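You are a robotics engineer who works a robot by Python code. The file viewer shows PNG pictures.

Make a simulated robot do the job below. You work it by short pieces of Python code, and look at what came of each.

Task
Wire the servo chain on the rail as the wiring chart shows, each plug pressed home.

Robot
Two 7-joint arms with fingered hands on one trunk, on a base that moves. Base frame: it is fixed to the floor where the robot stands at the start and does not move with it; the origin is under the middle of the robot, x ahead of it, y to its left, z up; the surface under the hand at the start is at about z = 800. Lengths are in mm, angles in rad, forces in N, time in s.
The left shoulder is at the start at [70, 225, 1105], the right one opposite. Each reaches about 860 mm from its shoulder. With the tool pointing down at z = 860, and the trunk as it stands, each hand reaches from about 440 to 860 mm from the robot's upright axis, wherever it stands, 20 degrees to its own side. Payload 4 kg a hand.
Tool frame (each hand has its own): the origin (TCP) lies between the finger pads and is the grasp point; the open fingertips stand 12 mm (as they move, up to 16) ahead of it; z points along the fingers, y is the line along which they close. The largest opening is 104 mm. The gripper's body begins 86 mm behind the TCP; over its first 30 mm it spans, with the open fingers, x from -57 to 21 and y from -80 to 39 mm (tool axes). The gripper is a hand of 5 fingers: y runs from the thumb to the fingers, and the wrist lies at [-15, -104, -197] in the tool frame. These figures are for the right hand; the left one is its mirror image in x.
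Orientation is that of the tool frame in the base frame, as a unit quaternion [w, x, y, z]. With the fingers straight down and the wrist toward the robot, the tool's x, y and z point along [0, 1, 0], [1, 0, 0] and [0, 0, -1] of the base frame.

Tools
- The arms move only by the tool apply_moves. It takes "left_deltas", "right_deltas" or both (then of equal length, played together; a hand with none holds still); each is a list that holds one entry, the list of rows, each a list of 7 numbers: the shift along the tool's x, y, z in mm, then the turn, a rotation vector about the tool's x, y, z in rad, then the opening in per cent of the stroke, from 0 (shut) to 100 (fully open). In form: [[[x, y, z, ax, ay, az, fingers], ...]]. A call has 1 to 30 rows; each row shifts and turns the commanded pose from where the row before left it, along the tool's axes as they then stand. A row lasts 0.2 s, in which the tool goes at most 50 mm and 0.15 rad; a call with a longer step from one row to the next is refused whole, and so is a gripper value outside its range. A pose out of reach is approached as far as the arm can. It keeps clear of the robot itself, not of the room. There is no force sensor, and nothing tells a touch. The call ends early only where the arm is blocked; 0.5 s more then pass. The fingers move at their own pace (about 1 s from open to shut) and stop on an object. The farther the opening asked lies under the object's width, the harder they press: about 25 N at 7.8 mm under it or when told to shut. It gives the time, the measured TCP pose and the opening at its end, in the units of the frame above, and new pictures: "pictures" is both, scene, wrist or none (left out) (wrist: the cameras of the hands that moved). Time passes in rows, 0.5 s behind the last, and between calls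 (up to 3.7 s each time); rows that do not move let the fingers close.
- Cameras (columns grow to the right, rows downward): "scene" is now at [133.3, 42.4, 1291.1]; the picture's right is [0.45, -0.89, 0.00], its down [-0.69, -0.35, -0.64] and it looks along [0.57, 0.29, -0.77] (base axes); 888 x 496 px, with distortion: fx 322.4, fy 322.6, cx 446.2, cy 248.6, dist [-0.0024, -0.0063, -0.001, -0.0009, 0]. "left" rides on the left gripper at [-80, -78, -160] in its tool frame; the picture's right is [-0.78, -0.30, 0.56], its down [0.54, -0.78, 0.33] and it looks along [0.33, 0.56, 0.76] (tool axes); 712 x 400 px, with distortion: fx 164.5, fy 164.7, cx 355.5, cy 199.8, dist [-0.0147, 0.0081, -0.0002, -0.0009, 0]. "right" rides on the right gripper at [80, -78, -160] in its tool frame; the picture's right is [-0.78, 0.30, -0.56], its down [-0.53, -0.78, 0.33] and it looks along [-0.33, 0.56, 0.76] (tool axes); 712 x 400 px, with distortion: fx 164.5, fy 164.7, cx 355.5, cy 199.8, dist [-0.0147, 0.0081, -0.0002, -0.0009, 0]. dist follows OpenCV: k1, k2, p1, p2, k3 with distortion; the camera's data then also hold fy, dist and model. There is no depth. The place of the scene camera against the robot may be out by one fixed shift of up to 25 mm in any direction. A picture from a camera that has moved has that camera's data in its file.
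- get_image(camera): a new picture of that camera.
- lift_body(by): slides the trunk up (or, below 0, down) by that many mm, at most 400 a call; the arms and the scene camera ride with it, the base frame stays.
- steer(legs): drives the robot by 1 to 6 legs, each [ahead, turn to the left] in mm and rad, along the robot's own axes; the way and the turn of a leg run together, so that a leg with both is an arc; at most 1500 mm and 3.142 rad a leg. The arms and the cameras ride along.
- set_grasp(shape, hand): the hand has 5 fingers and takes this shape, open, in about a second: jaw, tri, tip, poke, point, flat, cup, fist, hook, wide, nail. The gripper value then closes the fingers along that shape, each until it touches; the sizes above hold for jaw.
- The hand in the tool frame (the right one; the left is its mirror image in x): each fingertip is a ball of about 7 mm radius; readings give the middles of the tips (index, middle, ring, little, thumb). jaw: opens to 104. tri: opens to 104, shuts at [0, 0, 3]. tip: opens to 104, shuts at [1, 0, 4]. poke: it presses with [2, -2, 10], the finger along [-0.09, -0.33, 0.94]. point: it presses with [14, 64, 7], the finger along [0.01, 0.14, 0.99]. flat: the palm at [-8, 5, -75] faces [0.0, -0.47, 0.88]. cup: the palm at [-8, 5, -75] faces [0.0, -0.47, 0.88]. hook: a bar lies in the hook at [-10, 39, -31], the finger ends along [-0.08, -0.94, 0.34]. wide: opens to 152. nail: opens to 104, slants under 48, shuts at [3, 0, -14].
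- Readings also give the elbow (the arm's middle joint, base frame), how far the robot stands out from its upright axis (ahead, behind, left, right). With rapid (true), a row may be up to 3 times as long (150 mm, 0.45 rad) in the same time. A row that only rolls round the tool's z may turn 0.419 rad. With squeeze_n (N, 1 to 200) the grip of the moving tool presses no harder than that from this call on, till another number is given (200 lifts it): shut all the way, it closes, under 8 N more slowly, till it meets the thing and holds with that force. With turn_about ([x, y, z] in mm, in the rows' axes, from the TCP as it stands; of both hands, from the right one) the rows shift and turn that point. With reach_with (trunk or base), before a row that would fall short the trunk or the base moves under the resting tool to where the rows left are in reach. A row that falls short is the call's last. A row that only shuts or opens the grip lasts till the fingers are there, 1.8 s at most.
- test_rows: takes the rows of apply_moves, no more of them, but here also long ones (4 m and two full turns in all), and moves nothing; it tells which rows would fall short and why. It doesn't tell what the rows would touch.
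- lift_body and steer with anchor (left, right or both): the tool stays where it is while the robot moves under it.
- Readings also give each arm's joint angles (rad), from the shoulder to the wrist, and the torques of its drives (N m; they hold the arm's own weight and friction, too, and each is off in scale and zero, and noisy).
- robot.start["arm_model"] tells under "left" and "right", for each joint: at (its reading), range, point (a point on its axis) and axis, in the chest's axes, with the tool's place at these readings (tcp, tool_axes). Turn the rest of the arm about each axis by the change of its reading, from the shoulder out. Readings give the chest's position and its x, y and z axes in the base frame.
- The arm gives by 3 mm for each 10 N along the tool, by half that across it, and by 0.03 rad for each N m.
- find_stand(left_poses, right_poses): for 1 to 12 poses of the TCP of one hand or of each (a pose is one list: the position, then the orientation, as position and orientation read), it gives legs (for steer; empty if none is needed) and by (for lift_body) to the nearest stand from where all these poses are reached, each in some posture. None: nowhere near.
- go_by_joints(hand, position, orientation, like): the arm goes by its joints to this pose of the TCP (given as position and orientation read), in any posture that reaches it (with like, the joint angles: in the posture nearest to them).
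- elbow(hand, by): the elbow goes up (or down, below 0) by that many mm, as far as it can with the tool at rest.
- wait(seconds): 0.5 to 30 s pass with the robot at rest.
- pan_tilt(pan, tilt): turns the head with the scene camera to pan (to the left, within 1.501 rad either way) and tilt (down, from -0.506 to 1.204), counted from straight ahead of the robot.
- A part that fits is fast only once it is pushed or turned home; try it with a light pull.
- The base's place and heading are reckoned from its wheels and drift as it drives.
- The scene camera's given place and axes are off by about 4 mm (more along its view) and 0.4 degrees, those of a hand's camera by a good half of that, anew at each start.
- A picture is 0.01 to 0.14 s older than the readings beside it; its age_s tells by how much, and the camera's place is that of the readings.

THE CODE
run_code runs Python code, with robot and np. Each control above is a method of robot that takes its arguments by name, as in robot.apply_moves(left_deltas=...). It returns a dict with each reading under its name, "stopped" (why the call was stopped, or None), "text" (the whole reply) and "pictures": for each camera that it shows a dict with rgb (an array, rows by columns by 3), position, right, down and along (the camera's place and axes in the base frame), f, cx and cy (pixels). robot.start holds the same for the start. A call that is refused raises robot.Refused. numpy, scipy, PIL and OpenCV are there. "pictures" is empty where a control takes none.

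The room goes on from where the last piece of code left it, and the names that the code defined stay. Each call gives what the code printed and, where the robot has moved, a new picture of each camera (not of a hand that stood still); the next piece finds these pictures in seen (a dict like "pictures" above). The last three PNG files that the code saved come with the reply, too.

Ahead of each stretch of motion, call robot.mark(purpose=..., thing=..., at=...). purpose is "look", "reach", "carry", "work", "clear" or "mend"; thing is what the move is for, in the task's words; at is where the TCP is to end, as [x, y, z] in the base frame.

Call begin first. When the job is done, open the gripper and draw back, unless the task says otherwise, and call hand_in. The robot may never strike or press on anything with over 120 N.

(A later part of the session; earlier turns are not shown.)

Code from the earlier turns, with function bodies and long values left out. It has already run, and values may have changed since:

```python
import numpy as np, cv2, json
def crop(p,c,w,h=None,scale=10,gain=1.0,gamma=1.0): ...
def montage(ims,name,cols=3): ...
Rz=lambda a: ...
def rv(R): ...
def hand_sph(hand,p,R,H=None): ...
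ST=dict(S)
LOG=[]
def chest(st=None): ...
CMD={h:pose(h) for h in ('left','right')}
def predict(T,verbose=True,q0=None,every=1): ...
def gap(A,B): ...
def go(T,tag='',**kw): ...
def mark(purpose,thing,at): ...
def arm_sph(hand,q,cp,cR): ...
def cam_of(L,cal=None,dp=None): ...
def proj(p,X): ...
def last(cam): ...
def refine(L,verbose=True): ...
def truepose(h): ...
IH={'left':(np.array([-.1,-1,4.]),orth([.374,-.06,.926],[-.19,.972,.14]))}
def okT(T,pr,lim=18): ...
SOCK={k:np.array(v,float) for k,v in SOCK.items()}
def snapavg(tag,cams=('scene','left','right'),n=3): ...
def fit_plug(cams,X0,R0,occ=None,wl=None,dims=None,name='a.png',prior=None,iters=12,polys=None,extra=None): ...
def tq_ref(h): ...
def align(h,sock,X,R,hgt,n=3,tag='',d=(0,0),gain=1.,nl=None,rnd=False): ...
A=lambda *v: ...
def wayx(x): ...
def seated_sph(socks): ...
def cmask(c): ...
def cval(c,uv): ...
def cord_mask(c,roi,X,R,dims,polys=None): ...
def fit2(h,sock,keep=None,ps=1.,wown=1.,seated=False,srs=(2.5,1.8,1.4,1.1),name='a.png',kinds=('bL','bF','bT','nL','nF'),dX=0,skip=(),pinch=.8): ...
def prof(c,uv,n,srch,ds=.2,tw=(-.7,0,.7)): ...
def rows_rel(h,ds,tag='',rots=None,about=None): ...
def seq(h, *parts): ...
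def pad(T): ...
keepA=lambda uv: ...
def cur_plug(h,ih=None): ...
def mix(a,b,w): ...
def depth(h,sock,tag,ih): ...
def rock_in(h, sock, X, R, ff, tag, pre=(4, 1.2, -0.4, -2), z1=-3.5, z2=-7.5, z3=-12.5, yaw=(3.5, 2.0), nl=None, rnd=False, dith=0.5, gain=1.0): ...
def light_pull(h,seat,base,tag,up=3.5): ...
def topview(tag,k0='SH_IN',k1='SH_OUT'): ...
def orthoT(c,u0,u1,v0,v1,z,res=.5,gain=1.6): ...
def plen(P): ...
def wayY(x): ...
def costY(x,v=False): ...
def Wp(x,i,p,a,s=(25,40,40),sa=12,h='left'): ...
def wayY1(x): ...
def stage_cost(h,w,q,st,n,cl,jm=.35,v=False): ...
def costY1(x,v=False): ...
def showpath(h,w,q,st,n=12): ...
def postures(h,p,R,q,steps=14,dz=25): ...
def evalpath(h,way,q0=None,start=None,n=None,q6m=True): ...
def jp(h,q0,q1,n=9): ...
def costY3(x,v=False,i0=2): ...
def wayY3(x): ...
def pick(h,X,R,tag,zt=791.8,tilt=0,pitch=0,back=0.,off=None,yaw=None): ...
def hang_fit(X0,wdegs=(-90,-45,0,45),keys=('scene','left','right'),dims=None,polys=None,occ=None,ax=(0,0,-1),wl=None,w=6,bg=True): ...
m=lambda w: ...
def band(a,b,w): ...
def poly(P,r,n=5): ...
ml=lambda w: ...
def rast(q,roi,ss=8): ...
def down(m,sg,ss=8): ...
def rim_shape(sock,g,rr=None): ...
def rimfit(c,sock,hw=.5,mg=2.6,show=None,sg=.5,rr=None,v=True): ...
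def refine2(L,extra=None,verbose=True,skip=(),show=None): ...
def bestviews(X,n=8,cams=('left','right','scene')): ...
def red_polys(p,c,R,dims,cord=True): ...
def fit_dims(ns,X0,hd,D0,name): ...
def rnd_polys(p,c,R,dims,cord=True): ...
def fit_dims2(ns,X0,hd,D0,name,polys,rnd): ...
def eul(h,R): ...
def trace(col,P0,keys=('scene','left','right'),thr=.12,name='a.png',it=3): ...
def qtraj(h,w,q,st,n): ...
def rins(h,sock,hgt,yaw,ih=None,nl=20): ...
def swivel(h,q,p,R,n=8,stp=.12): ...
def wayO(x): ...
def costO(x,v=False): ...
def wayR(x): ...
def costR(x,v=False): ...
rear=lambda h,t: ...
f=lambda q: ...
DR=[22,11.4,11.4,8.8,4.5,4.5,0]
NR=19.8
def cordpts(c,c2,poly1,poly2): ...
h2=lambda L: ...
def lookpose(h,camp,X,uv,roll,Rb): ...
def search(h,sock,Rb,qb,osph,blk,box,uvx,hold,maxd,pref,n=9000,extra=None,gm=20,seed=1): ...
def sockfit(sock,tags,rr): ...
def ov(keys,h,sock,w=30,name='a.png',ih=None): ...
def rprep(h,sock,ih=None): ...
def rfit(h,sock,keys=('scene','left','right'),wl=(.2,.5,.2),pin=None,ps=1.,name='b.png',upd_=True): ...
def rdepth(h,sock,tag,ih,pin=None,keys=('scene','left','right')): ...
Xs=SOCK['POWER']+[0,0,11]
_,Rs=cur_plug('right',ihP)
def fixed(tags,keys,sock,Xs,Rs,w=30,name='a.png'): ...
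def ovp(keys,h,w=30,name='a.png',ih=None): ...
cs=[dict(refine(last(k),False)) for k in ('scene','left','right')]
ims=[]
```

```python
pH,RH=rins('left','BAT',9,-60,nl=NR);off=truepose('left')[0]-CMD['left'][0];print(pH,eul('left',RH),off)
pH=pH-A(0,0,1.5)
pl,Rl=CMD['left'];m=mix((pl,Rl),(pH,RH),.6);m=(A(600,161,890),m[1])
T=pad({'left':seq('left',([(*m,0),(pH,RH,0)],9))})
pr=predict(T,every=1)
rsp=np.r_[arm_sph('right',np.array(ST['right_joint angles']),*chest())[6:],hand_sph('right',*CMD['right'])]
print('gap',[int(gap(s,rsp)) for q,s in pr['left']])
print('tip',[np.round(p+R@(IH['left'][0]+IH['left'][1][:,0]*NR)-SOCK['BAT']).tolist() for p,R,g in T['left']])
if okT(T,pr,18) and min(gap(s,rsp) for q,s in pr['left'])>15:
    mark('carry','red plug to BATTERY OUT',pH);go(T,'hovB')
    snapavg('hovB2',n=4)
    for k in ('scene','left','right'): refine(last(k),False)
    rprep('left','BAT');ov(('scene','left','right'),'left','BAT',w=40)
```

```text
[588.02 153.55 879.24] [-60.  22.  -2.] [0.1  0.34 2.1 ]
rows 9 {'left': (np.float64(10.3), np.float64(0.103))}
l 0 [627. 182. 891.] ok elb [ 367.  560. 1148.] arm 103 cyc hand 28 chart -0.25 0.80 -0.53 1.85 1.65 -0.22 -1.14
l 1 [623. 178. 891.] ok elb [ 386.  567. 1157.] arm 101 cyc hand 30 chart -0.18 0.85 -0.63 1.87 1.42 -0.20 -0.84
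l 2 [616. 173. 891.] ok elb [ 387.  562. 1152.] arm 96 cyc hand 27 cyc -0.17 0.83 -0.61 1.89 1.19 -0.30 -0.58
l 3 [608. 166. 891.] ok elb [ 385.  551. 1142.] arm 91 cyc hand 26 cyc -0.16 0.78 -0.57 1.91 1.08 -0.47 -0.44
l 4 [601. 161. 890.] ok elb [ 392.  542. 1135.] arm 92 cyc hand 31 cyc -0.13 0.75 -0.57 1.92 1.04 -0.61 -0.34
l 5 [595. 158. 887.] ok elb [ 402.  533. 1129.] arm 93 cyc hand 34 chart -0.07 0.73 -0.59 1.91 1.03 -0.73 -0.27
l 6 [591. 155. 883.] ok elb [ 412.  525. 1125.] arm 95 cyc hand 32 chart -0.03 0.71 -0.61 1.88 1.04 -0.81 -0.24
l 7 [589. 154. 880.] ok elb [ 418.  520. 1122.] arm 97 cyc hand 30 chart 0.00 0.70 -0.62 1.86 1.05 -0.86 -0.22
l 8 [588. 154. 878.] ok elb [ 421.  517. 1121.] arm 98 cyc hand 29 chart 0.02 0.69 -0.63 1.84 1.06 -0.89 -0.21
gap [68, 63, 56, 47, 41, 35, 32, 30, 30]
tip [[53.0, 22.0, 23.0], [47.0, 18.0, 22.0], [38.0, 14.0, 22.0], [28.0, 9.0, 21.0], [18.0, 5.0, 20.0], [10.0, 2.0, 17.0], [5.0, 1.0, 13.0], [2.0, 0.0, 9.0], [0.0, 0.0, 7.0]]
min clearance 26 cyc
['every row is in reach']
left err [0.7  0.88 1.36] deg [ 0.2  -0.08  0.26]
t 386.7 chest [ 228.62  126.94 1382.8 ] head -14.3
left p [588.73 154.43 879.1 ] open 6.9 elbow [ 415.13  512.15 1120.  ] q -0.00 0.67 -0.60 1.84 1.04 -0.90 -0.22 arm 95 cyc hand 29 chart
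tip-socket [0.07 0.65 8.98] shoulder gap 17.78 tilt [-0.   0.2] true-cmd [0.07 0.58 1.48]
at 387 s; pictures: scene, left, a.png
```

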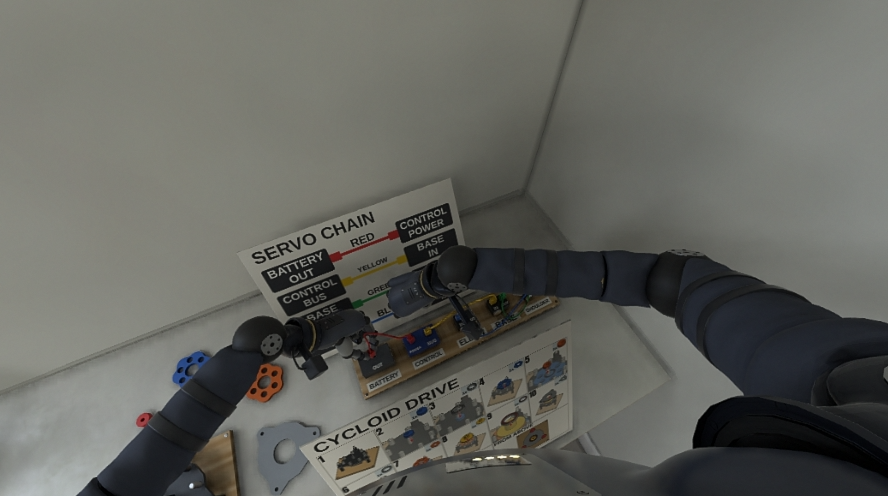

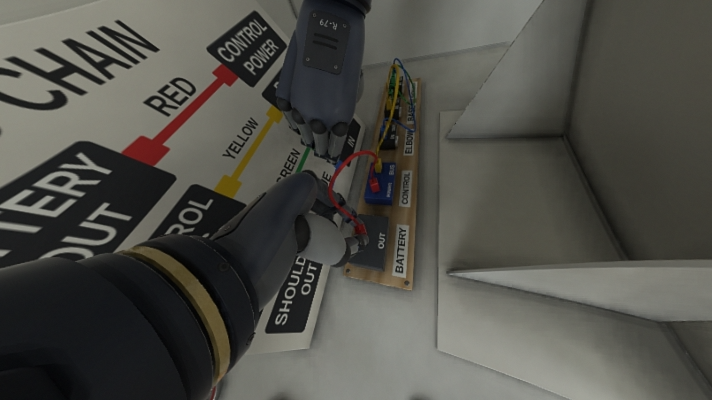

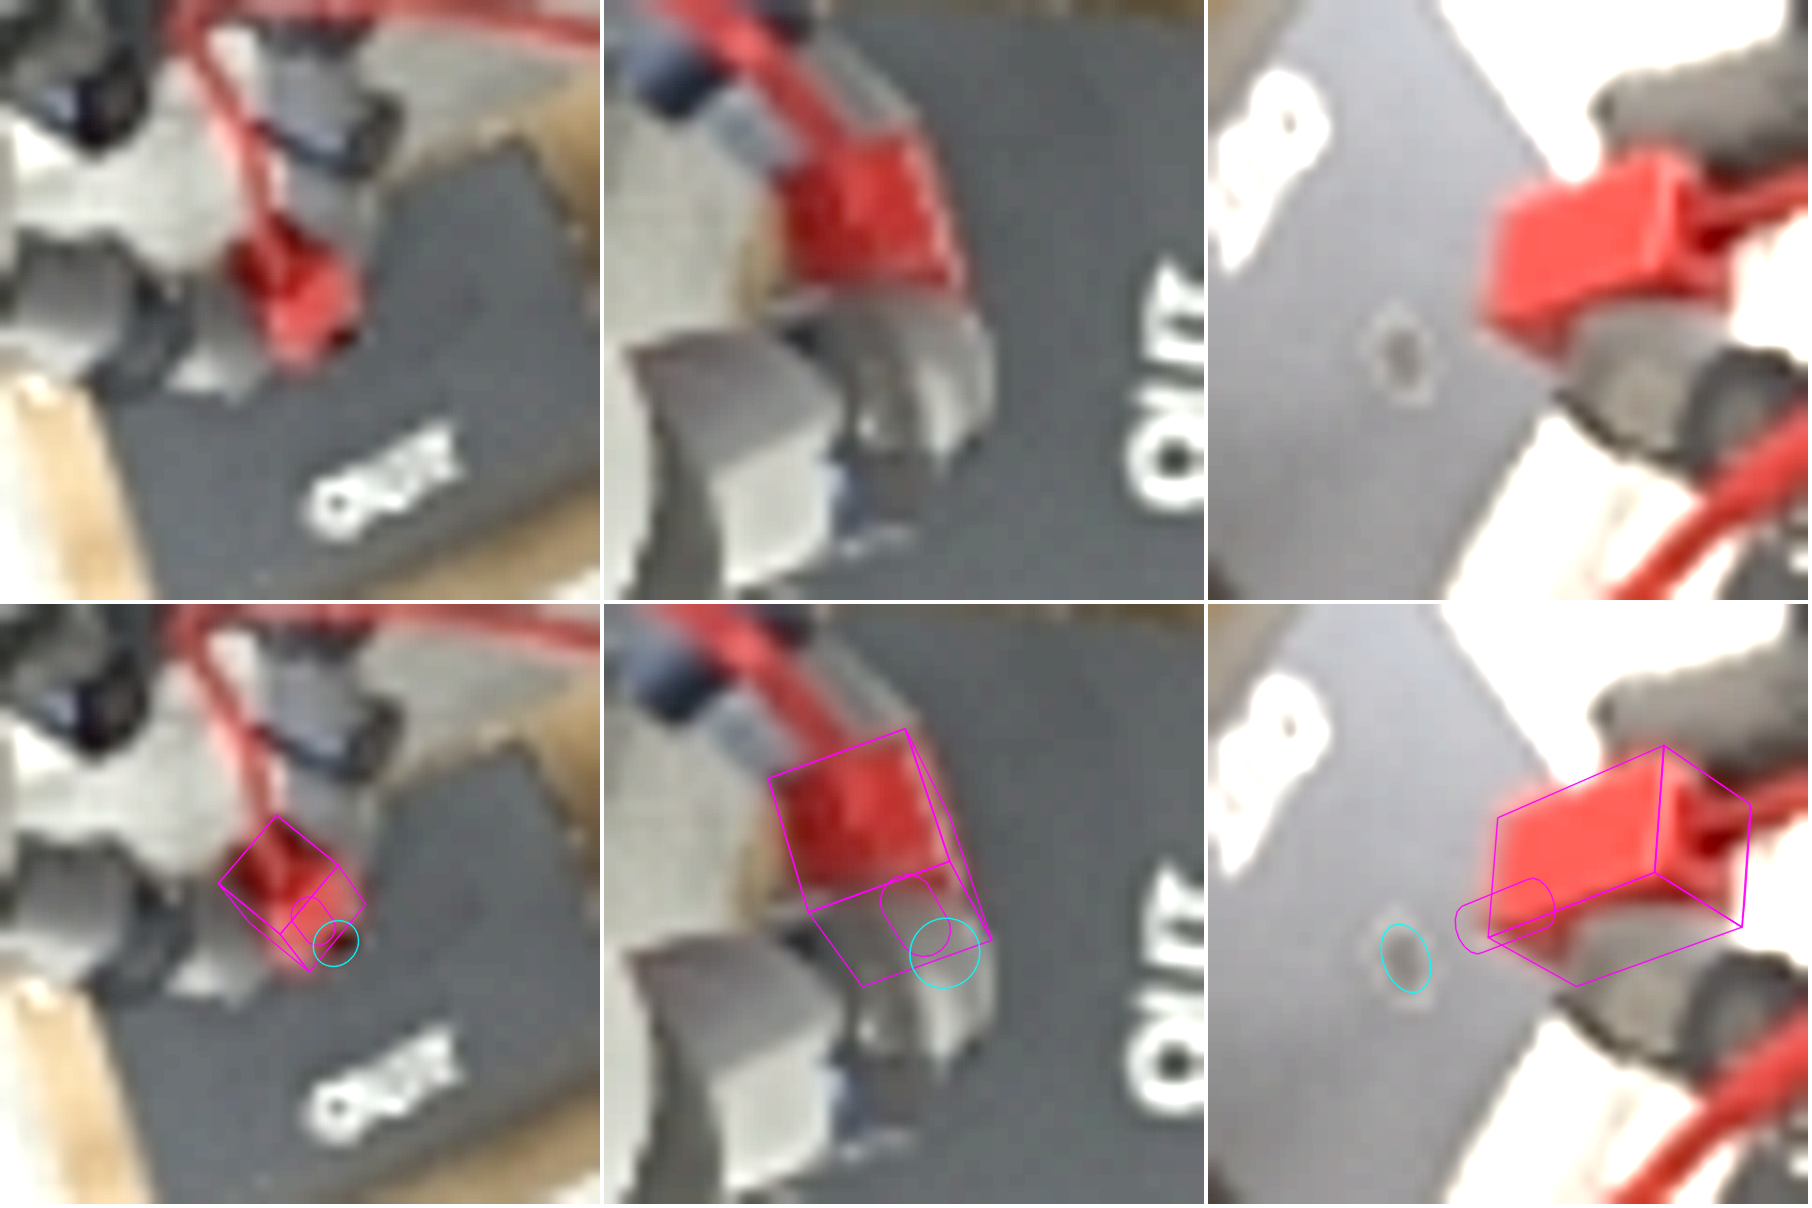

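```python
ihL1=IH['left']
c=refine(last('right'),False)
for rr in (2.6,3.2,3.8):
    x,rms=rimfit(c,'BAT',rr=rr,show='c.png')
x,rms=rimfit(c,'BAT',rr=3.2)
X,R=rfit('left','BAT',pin=('right',x),wl=(.2,.3,.4),ps=2.)
ov(('scene','left','right'),'left','BAT',w=30)
```

```text
rimfit BAT px [-0.21  0.25] sd [0.11 0.14] rms 3.16 levels [ 68.52  -1.8   -5.38   1.43 -24.52]
rimfit BAT px [-0.17  0.22] sd [0.06 0.06] rms 2.43 levels [ 67.2   -0.35  -9.51  23.25 -18.17]
rimfit BAT px [-0.16  0.19] sd [0.04 0.04] rms 1.85 levels [ 63.17   2.36 -10.69  32.58  -9.97]
rimfit BAT px [-0.17  0.22] sd [0.06 0.06] rms 2.43 levels [ 67.2   -0.35  -9.51  23.25 -18.17]
plug [583.77, 154.46, 873.86] axis [0.0, 0.054, -0.999] width [0.442, -0.896, -0.048] sd [0.07, 0.1, 0.15] [0.9, 0.5, 0.6] rms 4.32
plug in tool [-1.29, -2.26, 6.39] pinch mid [-1.35 -2.65  2.85] pinch in plug frame [-3.27, -0.52, -1.31] axis in tool [0.396, -0.008, 0.918] width in tool [-0.062, 0.997, 0.036]
tip-socket [0.1  1.91 9.49] shoulder gap 18.28 tilt [0.  3.1] true-cmd [0.07 0.58 1.48]
at 387 s; pictures: c.png, b.png, a.png
```

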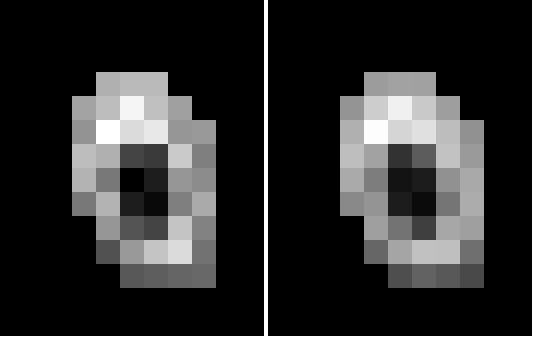

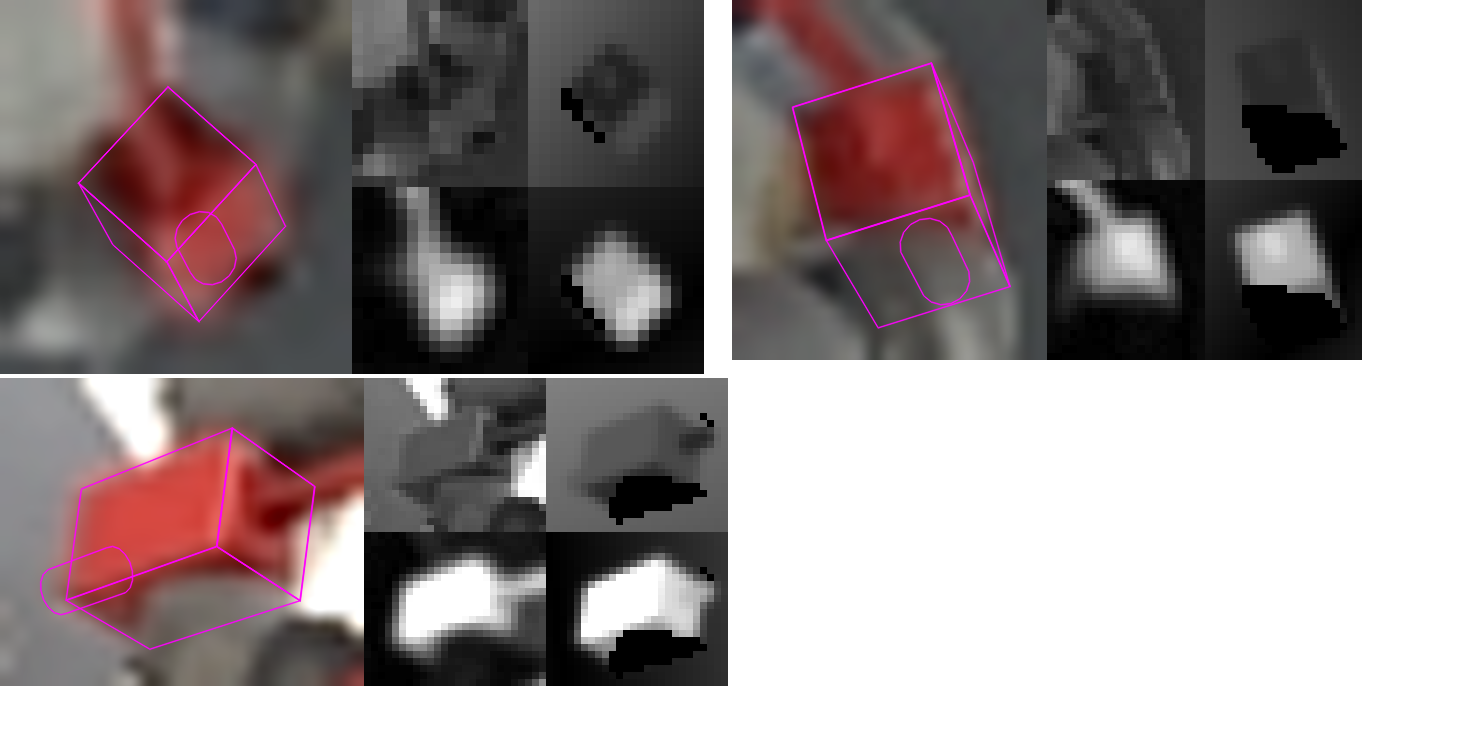

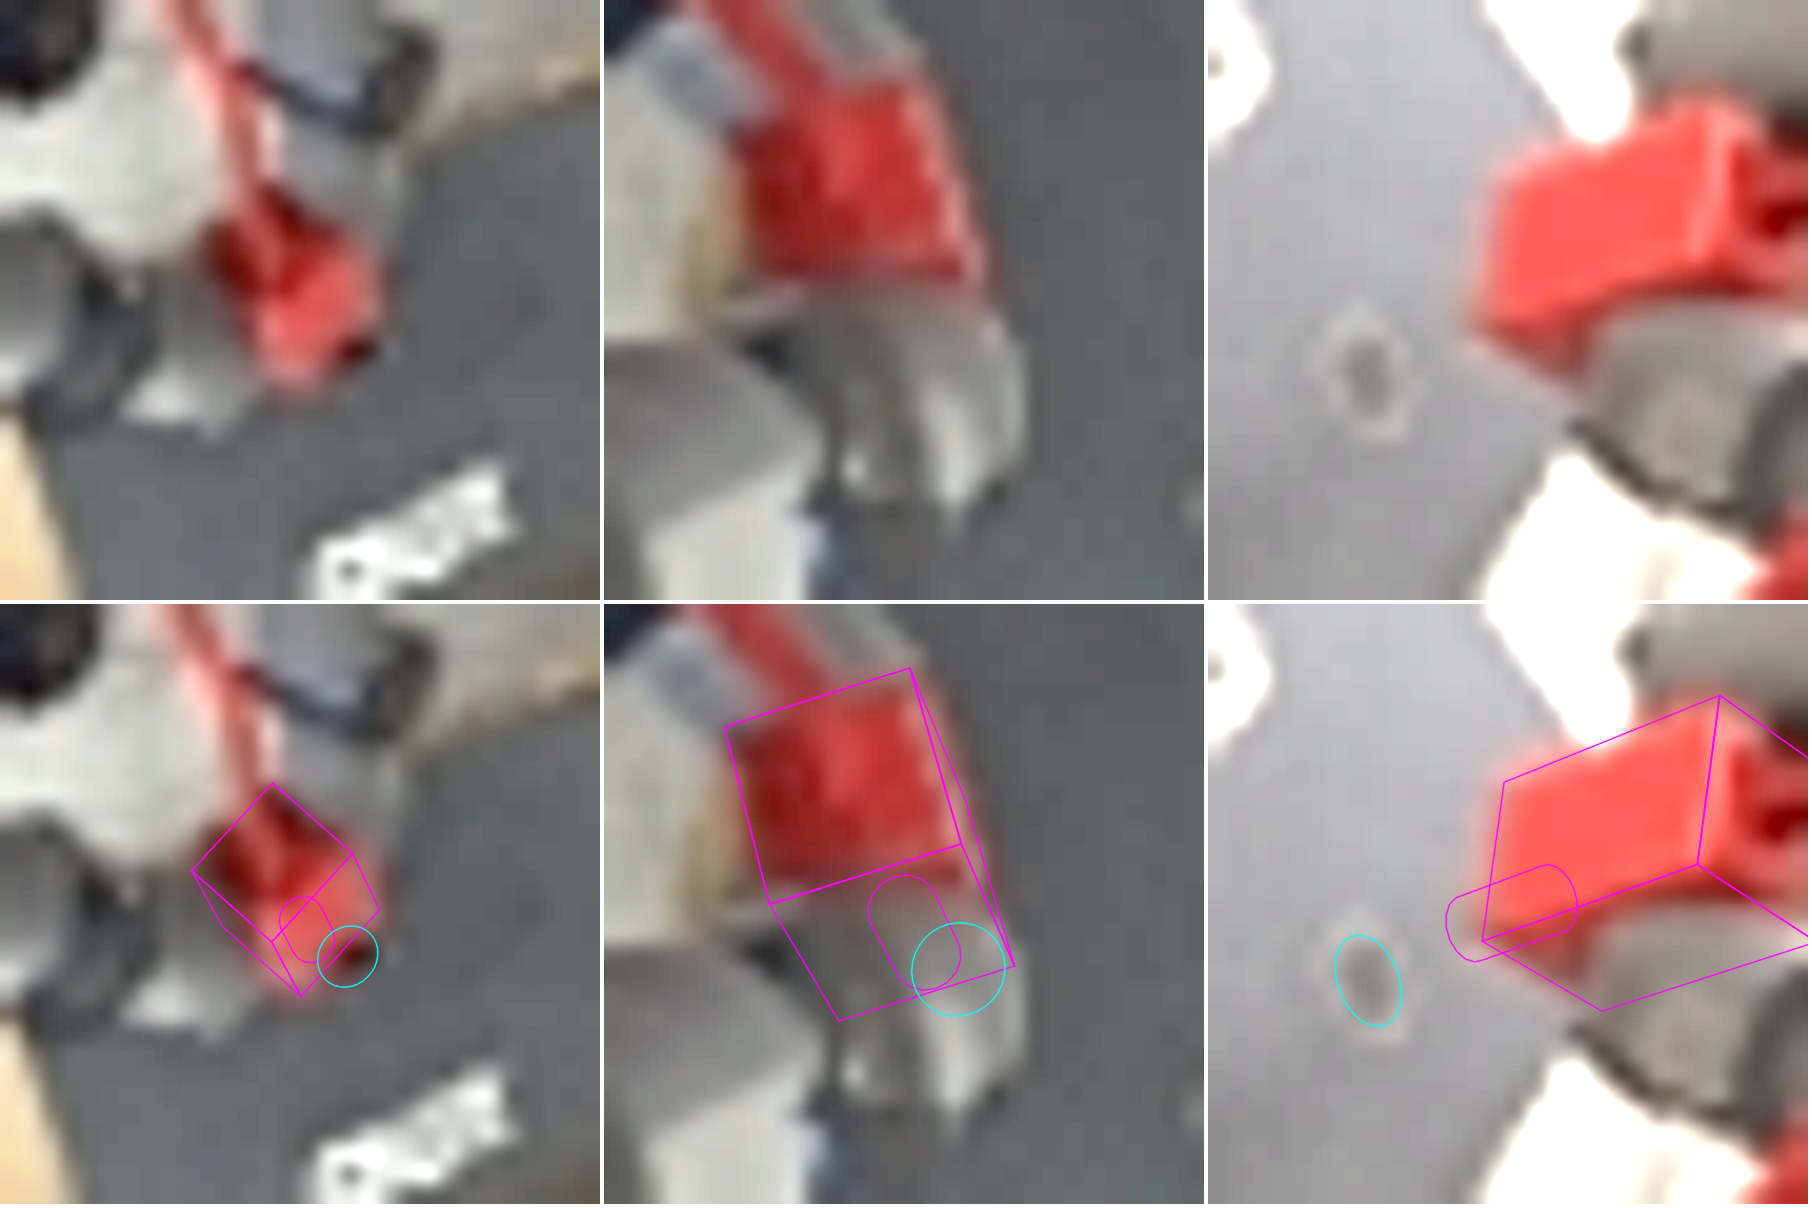

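```python
ihL2=IH['left']
ihB=mix(ihL1,ihL2,.55);IH['left']=ihB
X,R=rprep('left','BAT')
mark('carry','red plug to BATTERY OUT',A(588,152.5,872))
align('left','BAT',X,R,2.0,4,'alB',gain=.7,nl=NR,rnd=True)
snapavg('alB2',n=4);tq_ref('left')
for k in ('scene','left','right'): refine(last(k),False)
rprep('left','BAT')
c=cam_of(last('right'));x2,rms=rimfit(c,'BAT',rr=3.8);print(x,x2)
X,R=rfit('left','BAT',pin=('right',x),wl=(.2,.3,.4),ps=2.,upd_=False)
ov(('scene','left','right'),'left','BAT',w=30)
```

```text
tip-socket [0.08 1.35 9.26] shoulder gap 18.05 tilt [-0.   1.8] true-cmd [0.07 0.58 1.48]
align rot [-1.26 -0.   -0.  ] shift [-0.08 -1.35 -7.26]
step left [-0.08 -1.35 -7.26] read err [1.81 0.6  2.5 ] open 6.9 tq [6.35, 4.43, 3.14, 4.63, 0.66, 0.68, 0.01]
tip-socket [0.46 0.15 2.34] shoulder gap 11.14 tilt [-0.   0.7] true-cmd [0.54 0.67 1.82]
rimfit BAT px [-0.04  0.38] sd [0.08 0.09] rms 3.16 levels [ 66.    -6.45 -18.98  23.29 -13.51]
[-0.17  0.22] [-0.04  0.38]
plug [584.03, 153.41, 867.32] axis [0.009, 0.002, -1.0] width [0.47, -0.883, 0.003] sd [0.07, 0.1, 0.14] [0.9, 0.5, 0.6] rms 4.33
plug in tool [-1.65, -2.12, 6.13] pinch mid [-1.35 -2.65  2.85] pinch in plug frame [-2.92, -0.52, -1.54] axis in tool [0.388, 0.024, 0.921] width in tool [-0.045, 0.999, -0.007]
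tip-socket [ 0.53 -0.17  2.92] shoulder gap 11.72 tilt [0.5 0.1] true-cmd [0.55 0.67 1.82]
at 388 s; pictures: scene, left, b.png, a.png
```

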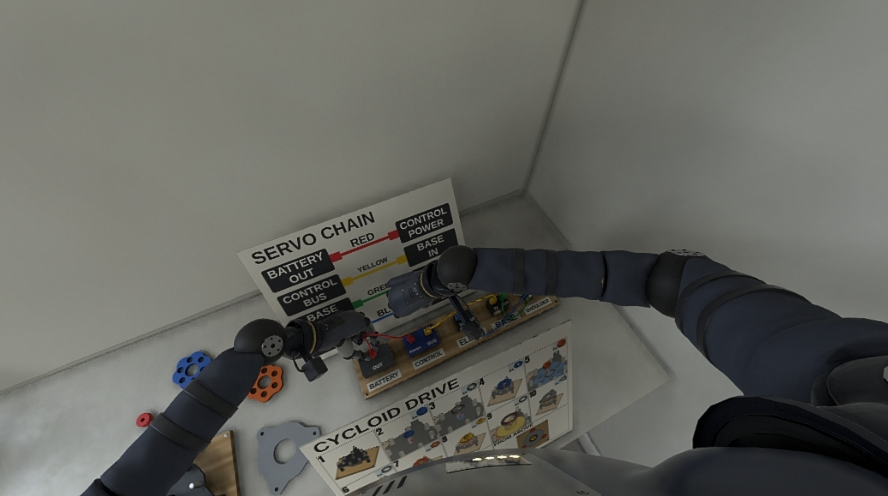

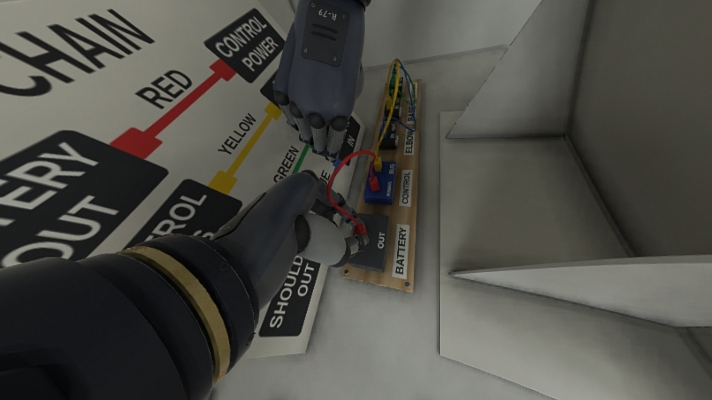

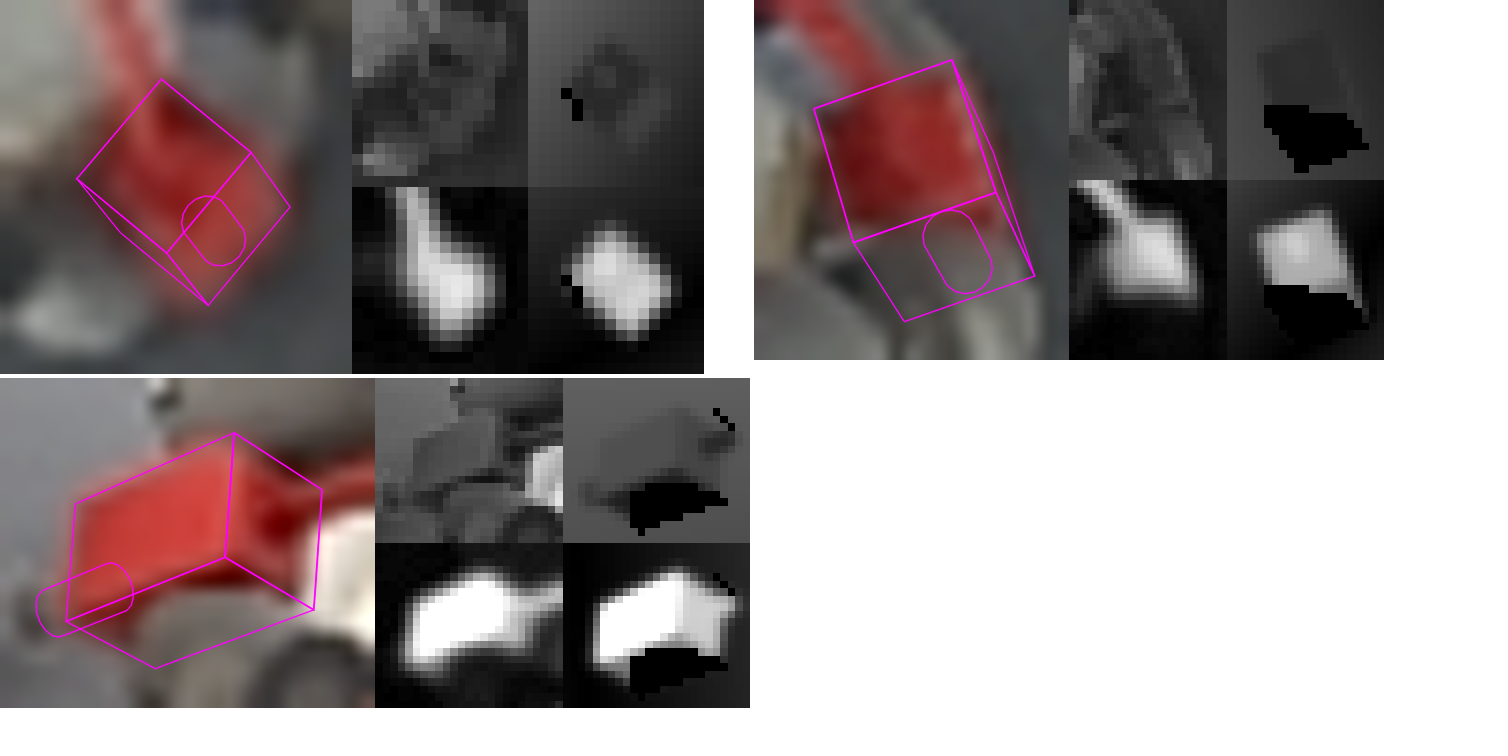

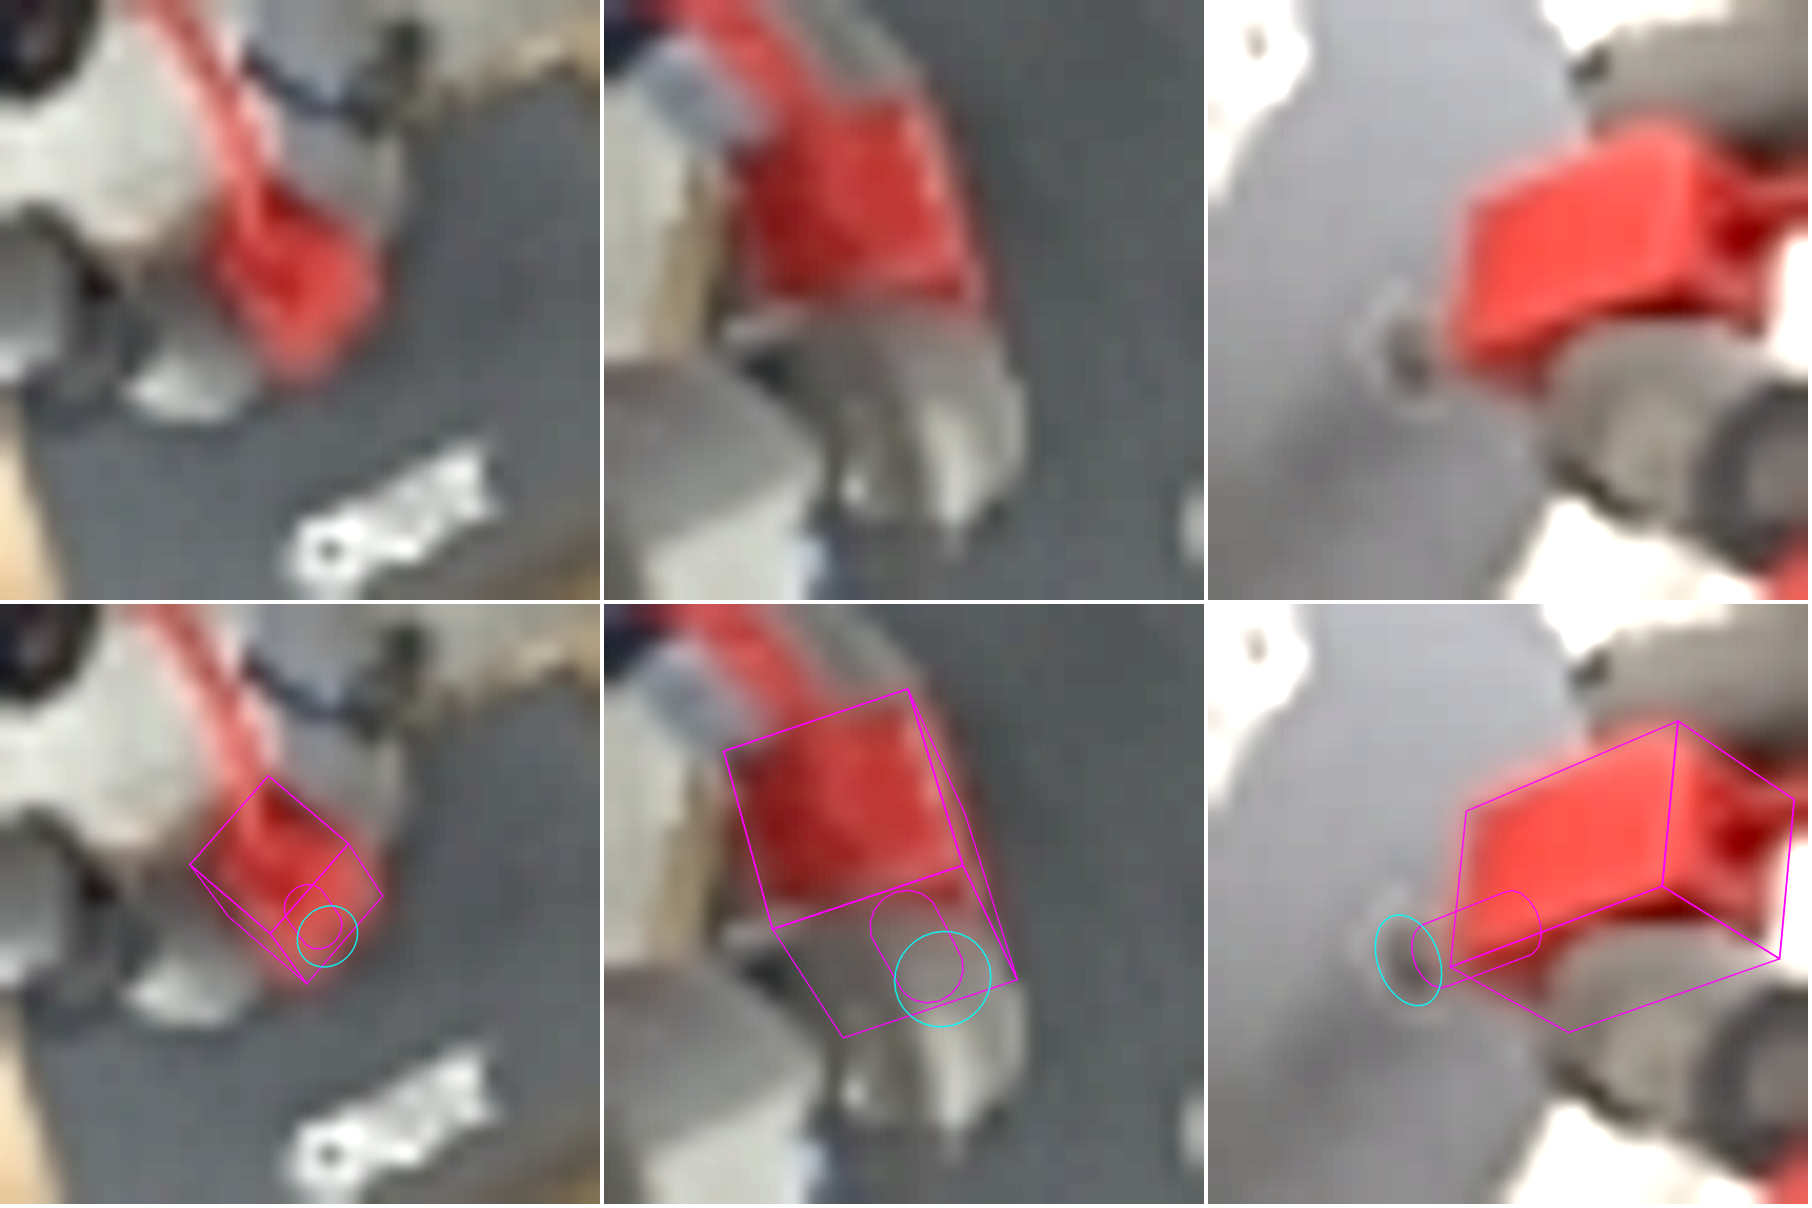

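```python
pt,Rt=truepose('left');ihC=mix(ihB,(Rt.T@(X-pt),Rt.T@R),.5);IH['left']=ihC
X,R=rprep('left','BAT');freeL=truepose('left')[0]-CMD['left'][0];seatL=pt+(SOCK['BAT']+[0,0,11]-X);print(freeL,seatL)
mark('work','press the red plug home in BATTERY OUT',seatL)
rock_in('left','BAT',X,R,(0,-.3),'inB',pre=(1.2,0,-1.3,-2.6),z1=-4,z2=-9,z3=-14,yaw=(3,2),nl=NR,rnd=True,dith=.4)
rdepth('left','BAT','inB2',ihC)
```

```text
tip-socket [ 0.5  -0.01  2.63] shoulder gap 11.43 tilt [0.3 0.4] true-cmd [0.55 0.67 1.82]
[0.55 0.67 1.82] [588.08 153.58 860.89]
rot [-0.4   0.26  0.  ] shift [ -0.39   1.68 -16.65]
tip-socket [ 0.55 -0.28 -9.11] shoulder gap -0.31 tilt [ 0.2 -0.7] true-cmd [ 1.   -0.78  6.73]
tool [588.55 153.66 860.57] [-2.3, 8.3, 4.0] [-1.9, -12.8, 2.3]
force by hand [ -0.85   1.51 -11.52]
at 391 s; pictures: scene, left, a.png
```

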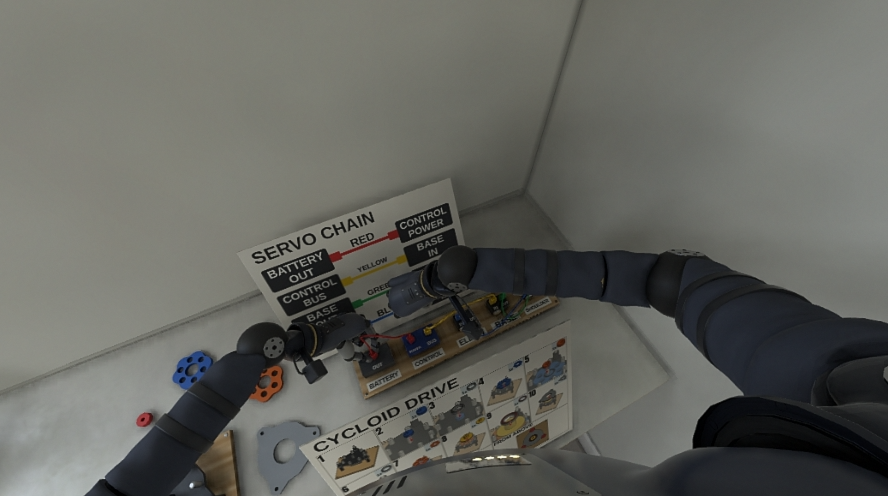

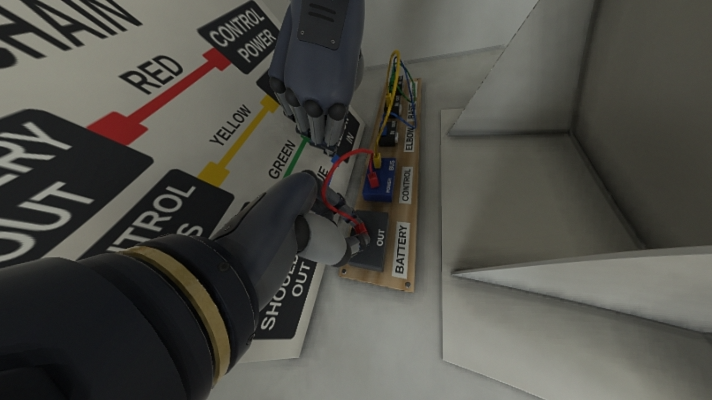

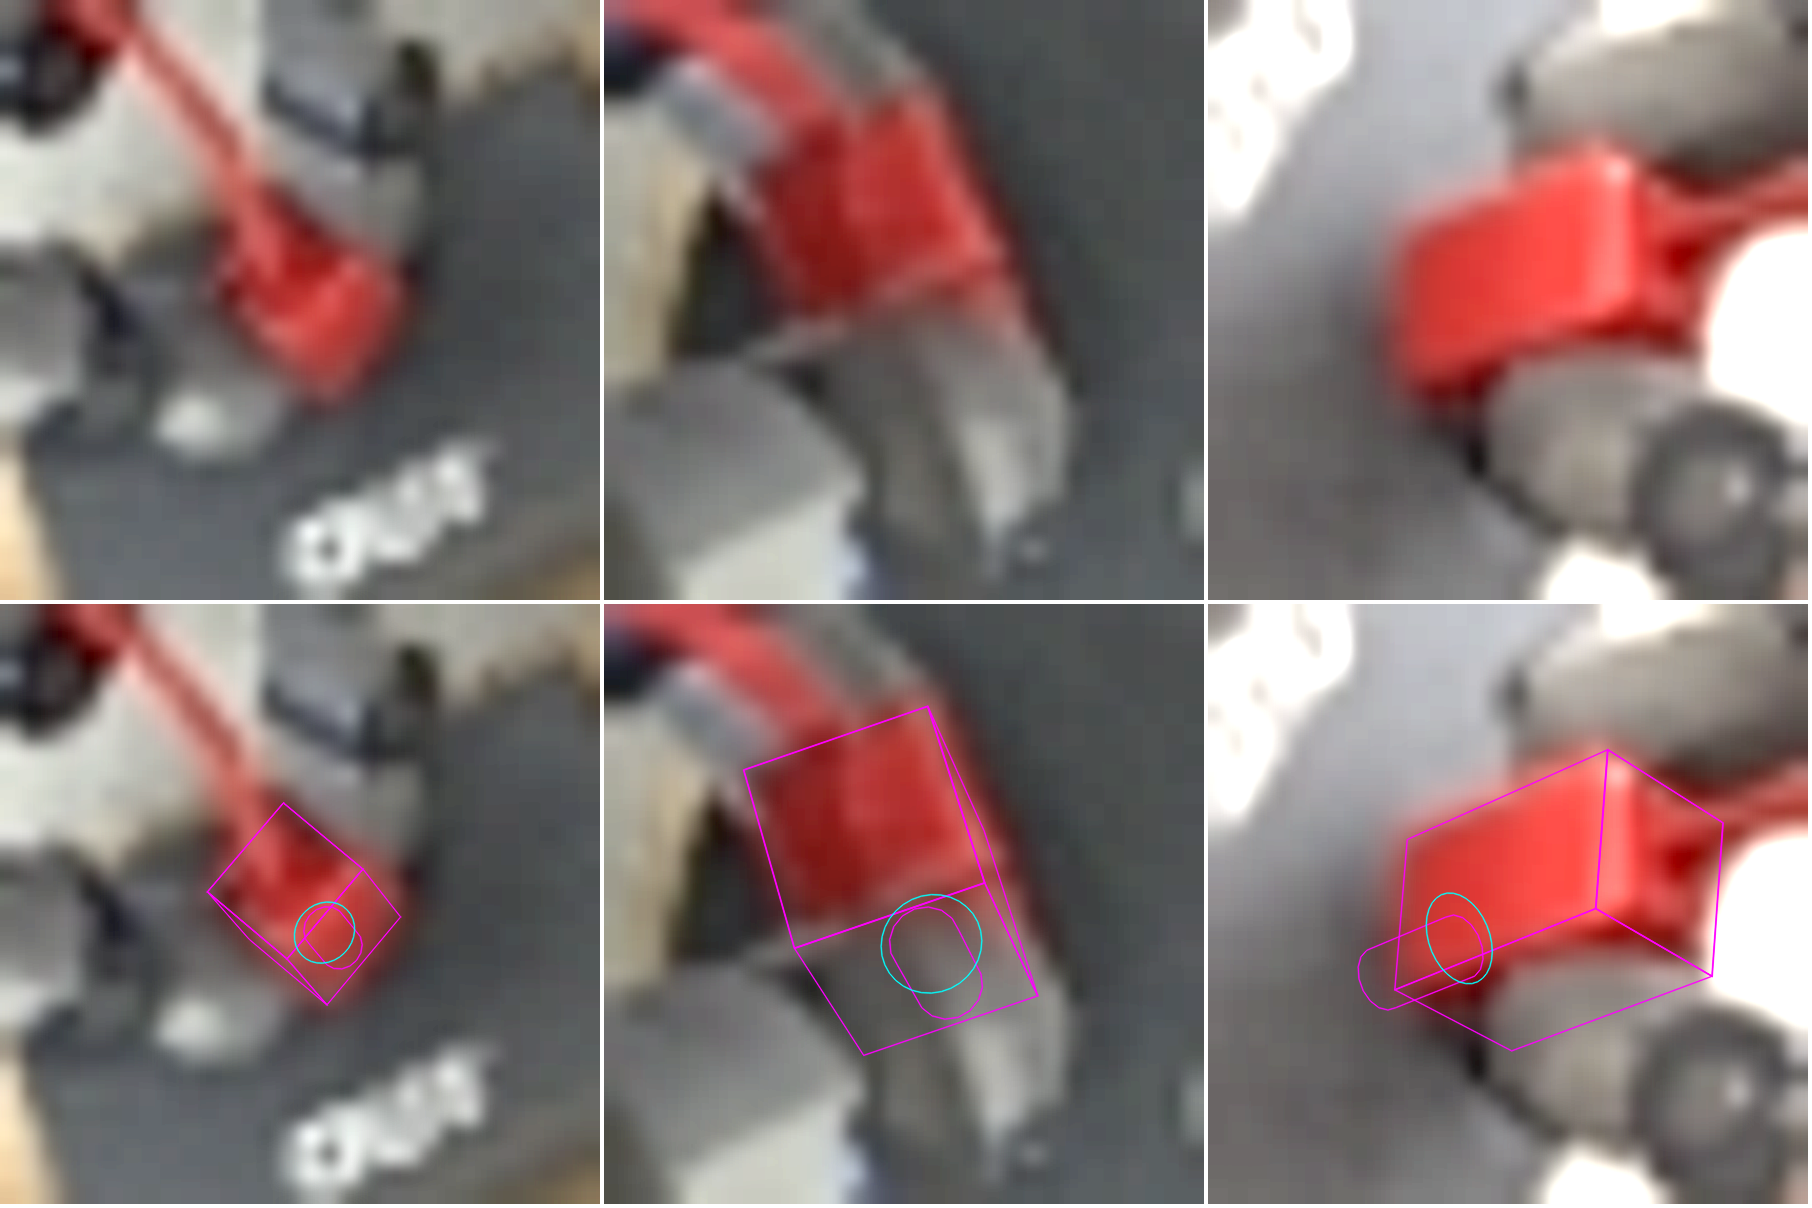

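```python
ds=[A(-.1,.3,-1)*k for k in (.8,1.6,2.3,2.8,3.0)]
rows_rel('left',ds,'lp',rots=[(0,0,-1.5),(0,0,-1.5),(0,0,1.2),(0,0,1.0),(0,0,0)])
rdepth('left','BAT','lp2',ihC)
```

```text
tip-socket [ 0.83 -0.53 -9.95] shoulder gap -1.15 tilt [ 0.2 -0.8] true-cmd [ 1.58 -1.9   8.88]
tool [588.83 153.44 859.73] [-2.5, 6.4, 2.9] [-1.9, -12.8, 2.3]
force by hand [  1.91  -0.21 -17.44]
at 393 s; pictures: scene, a.png
```

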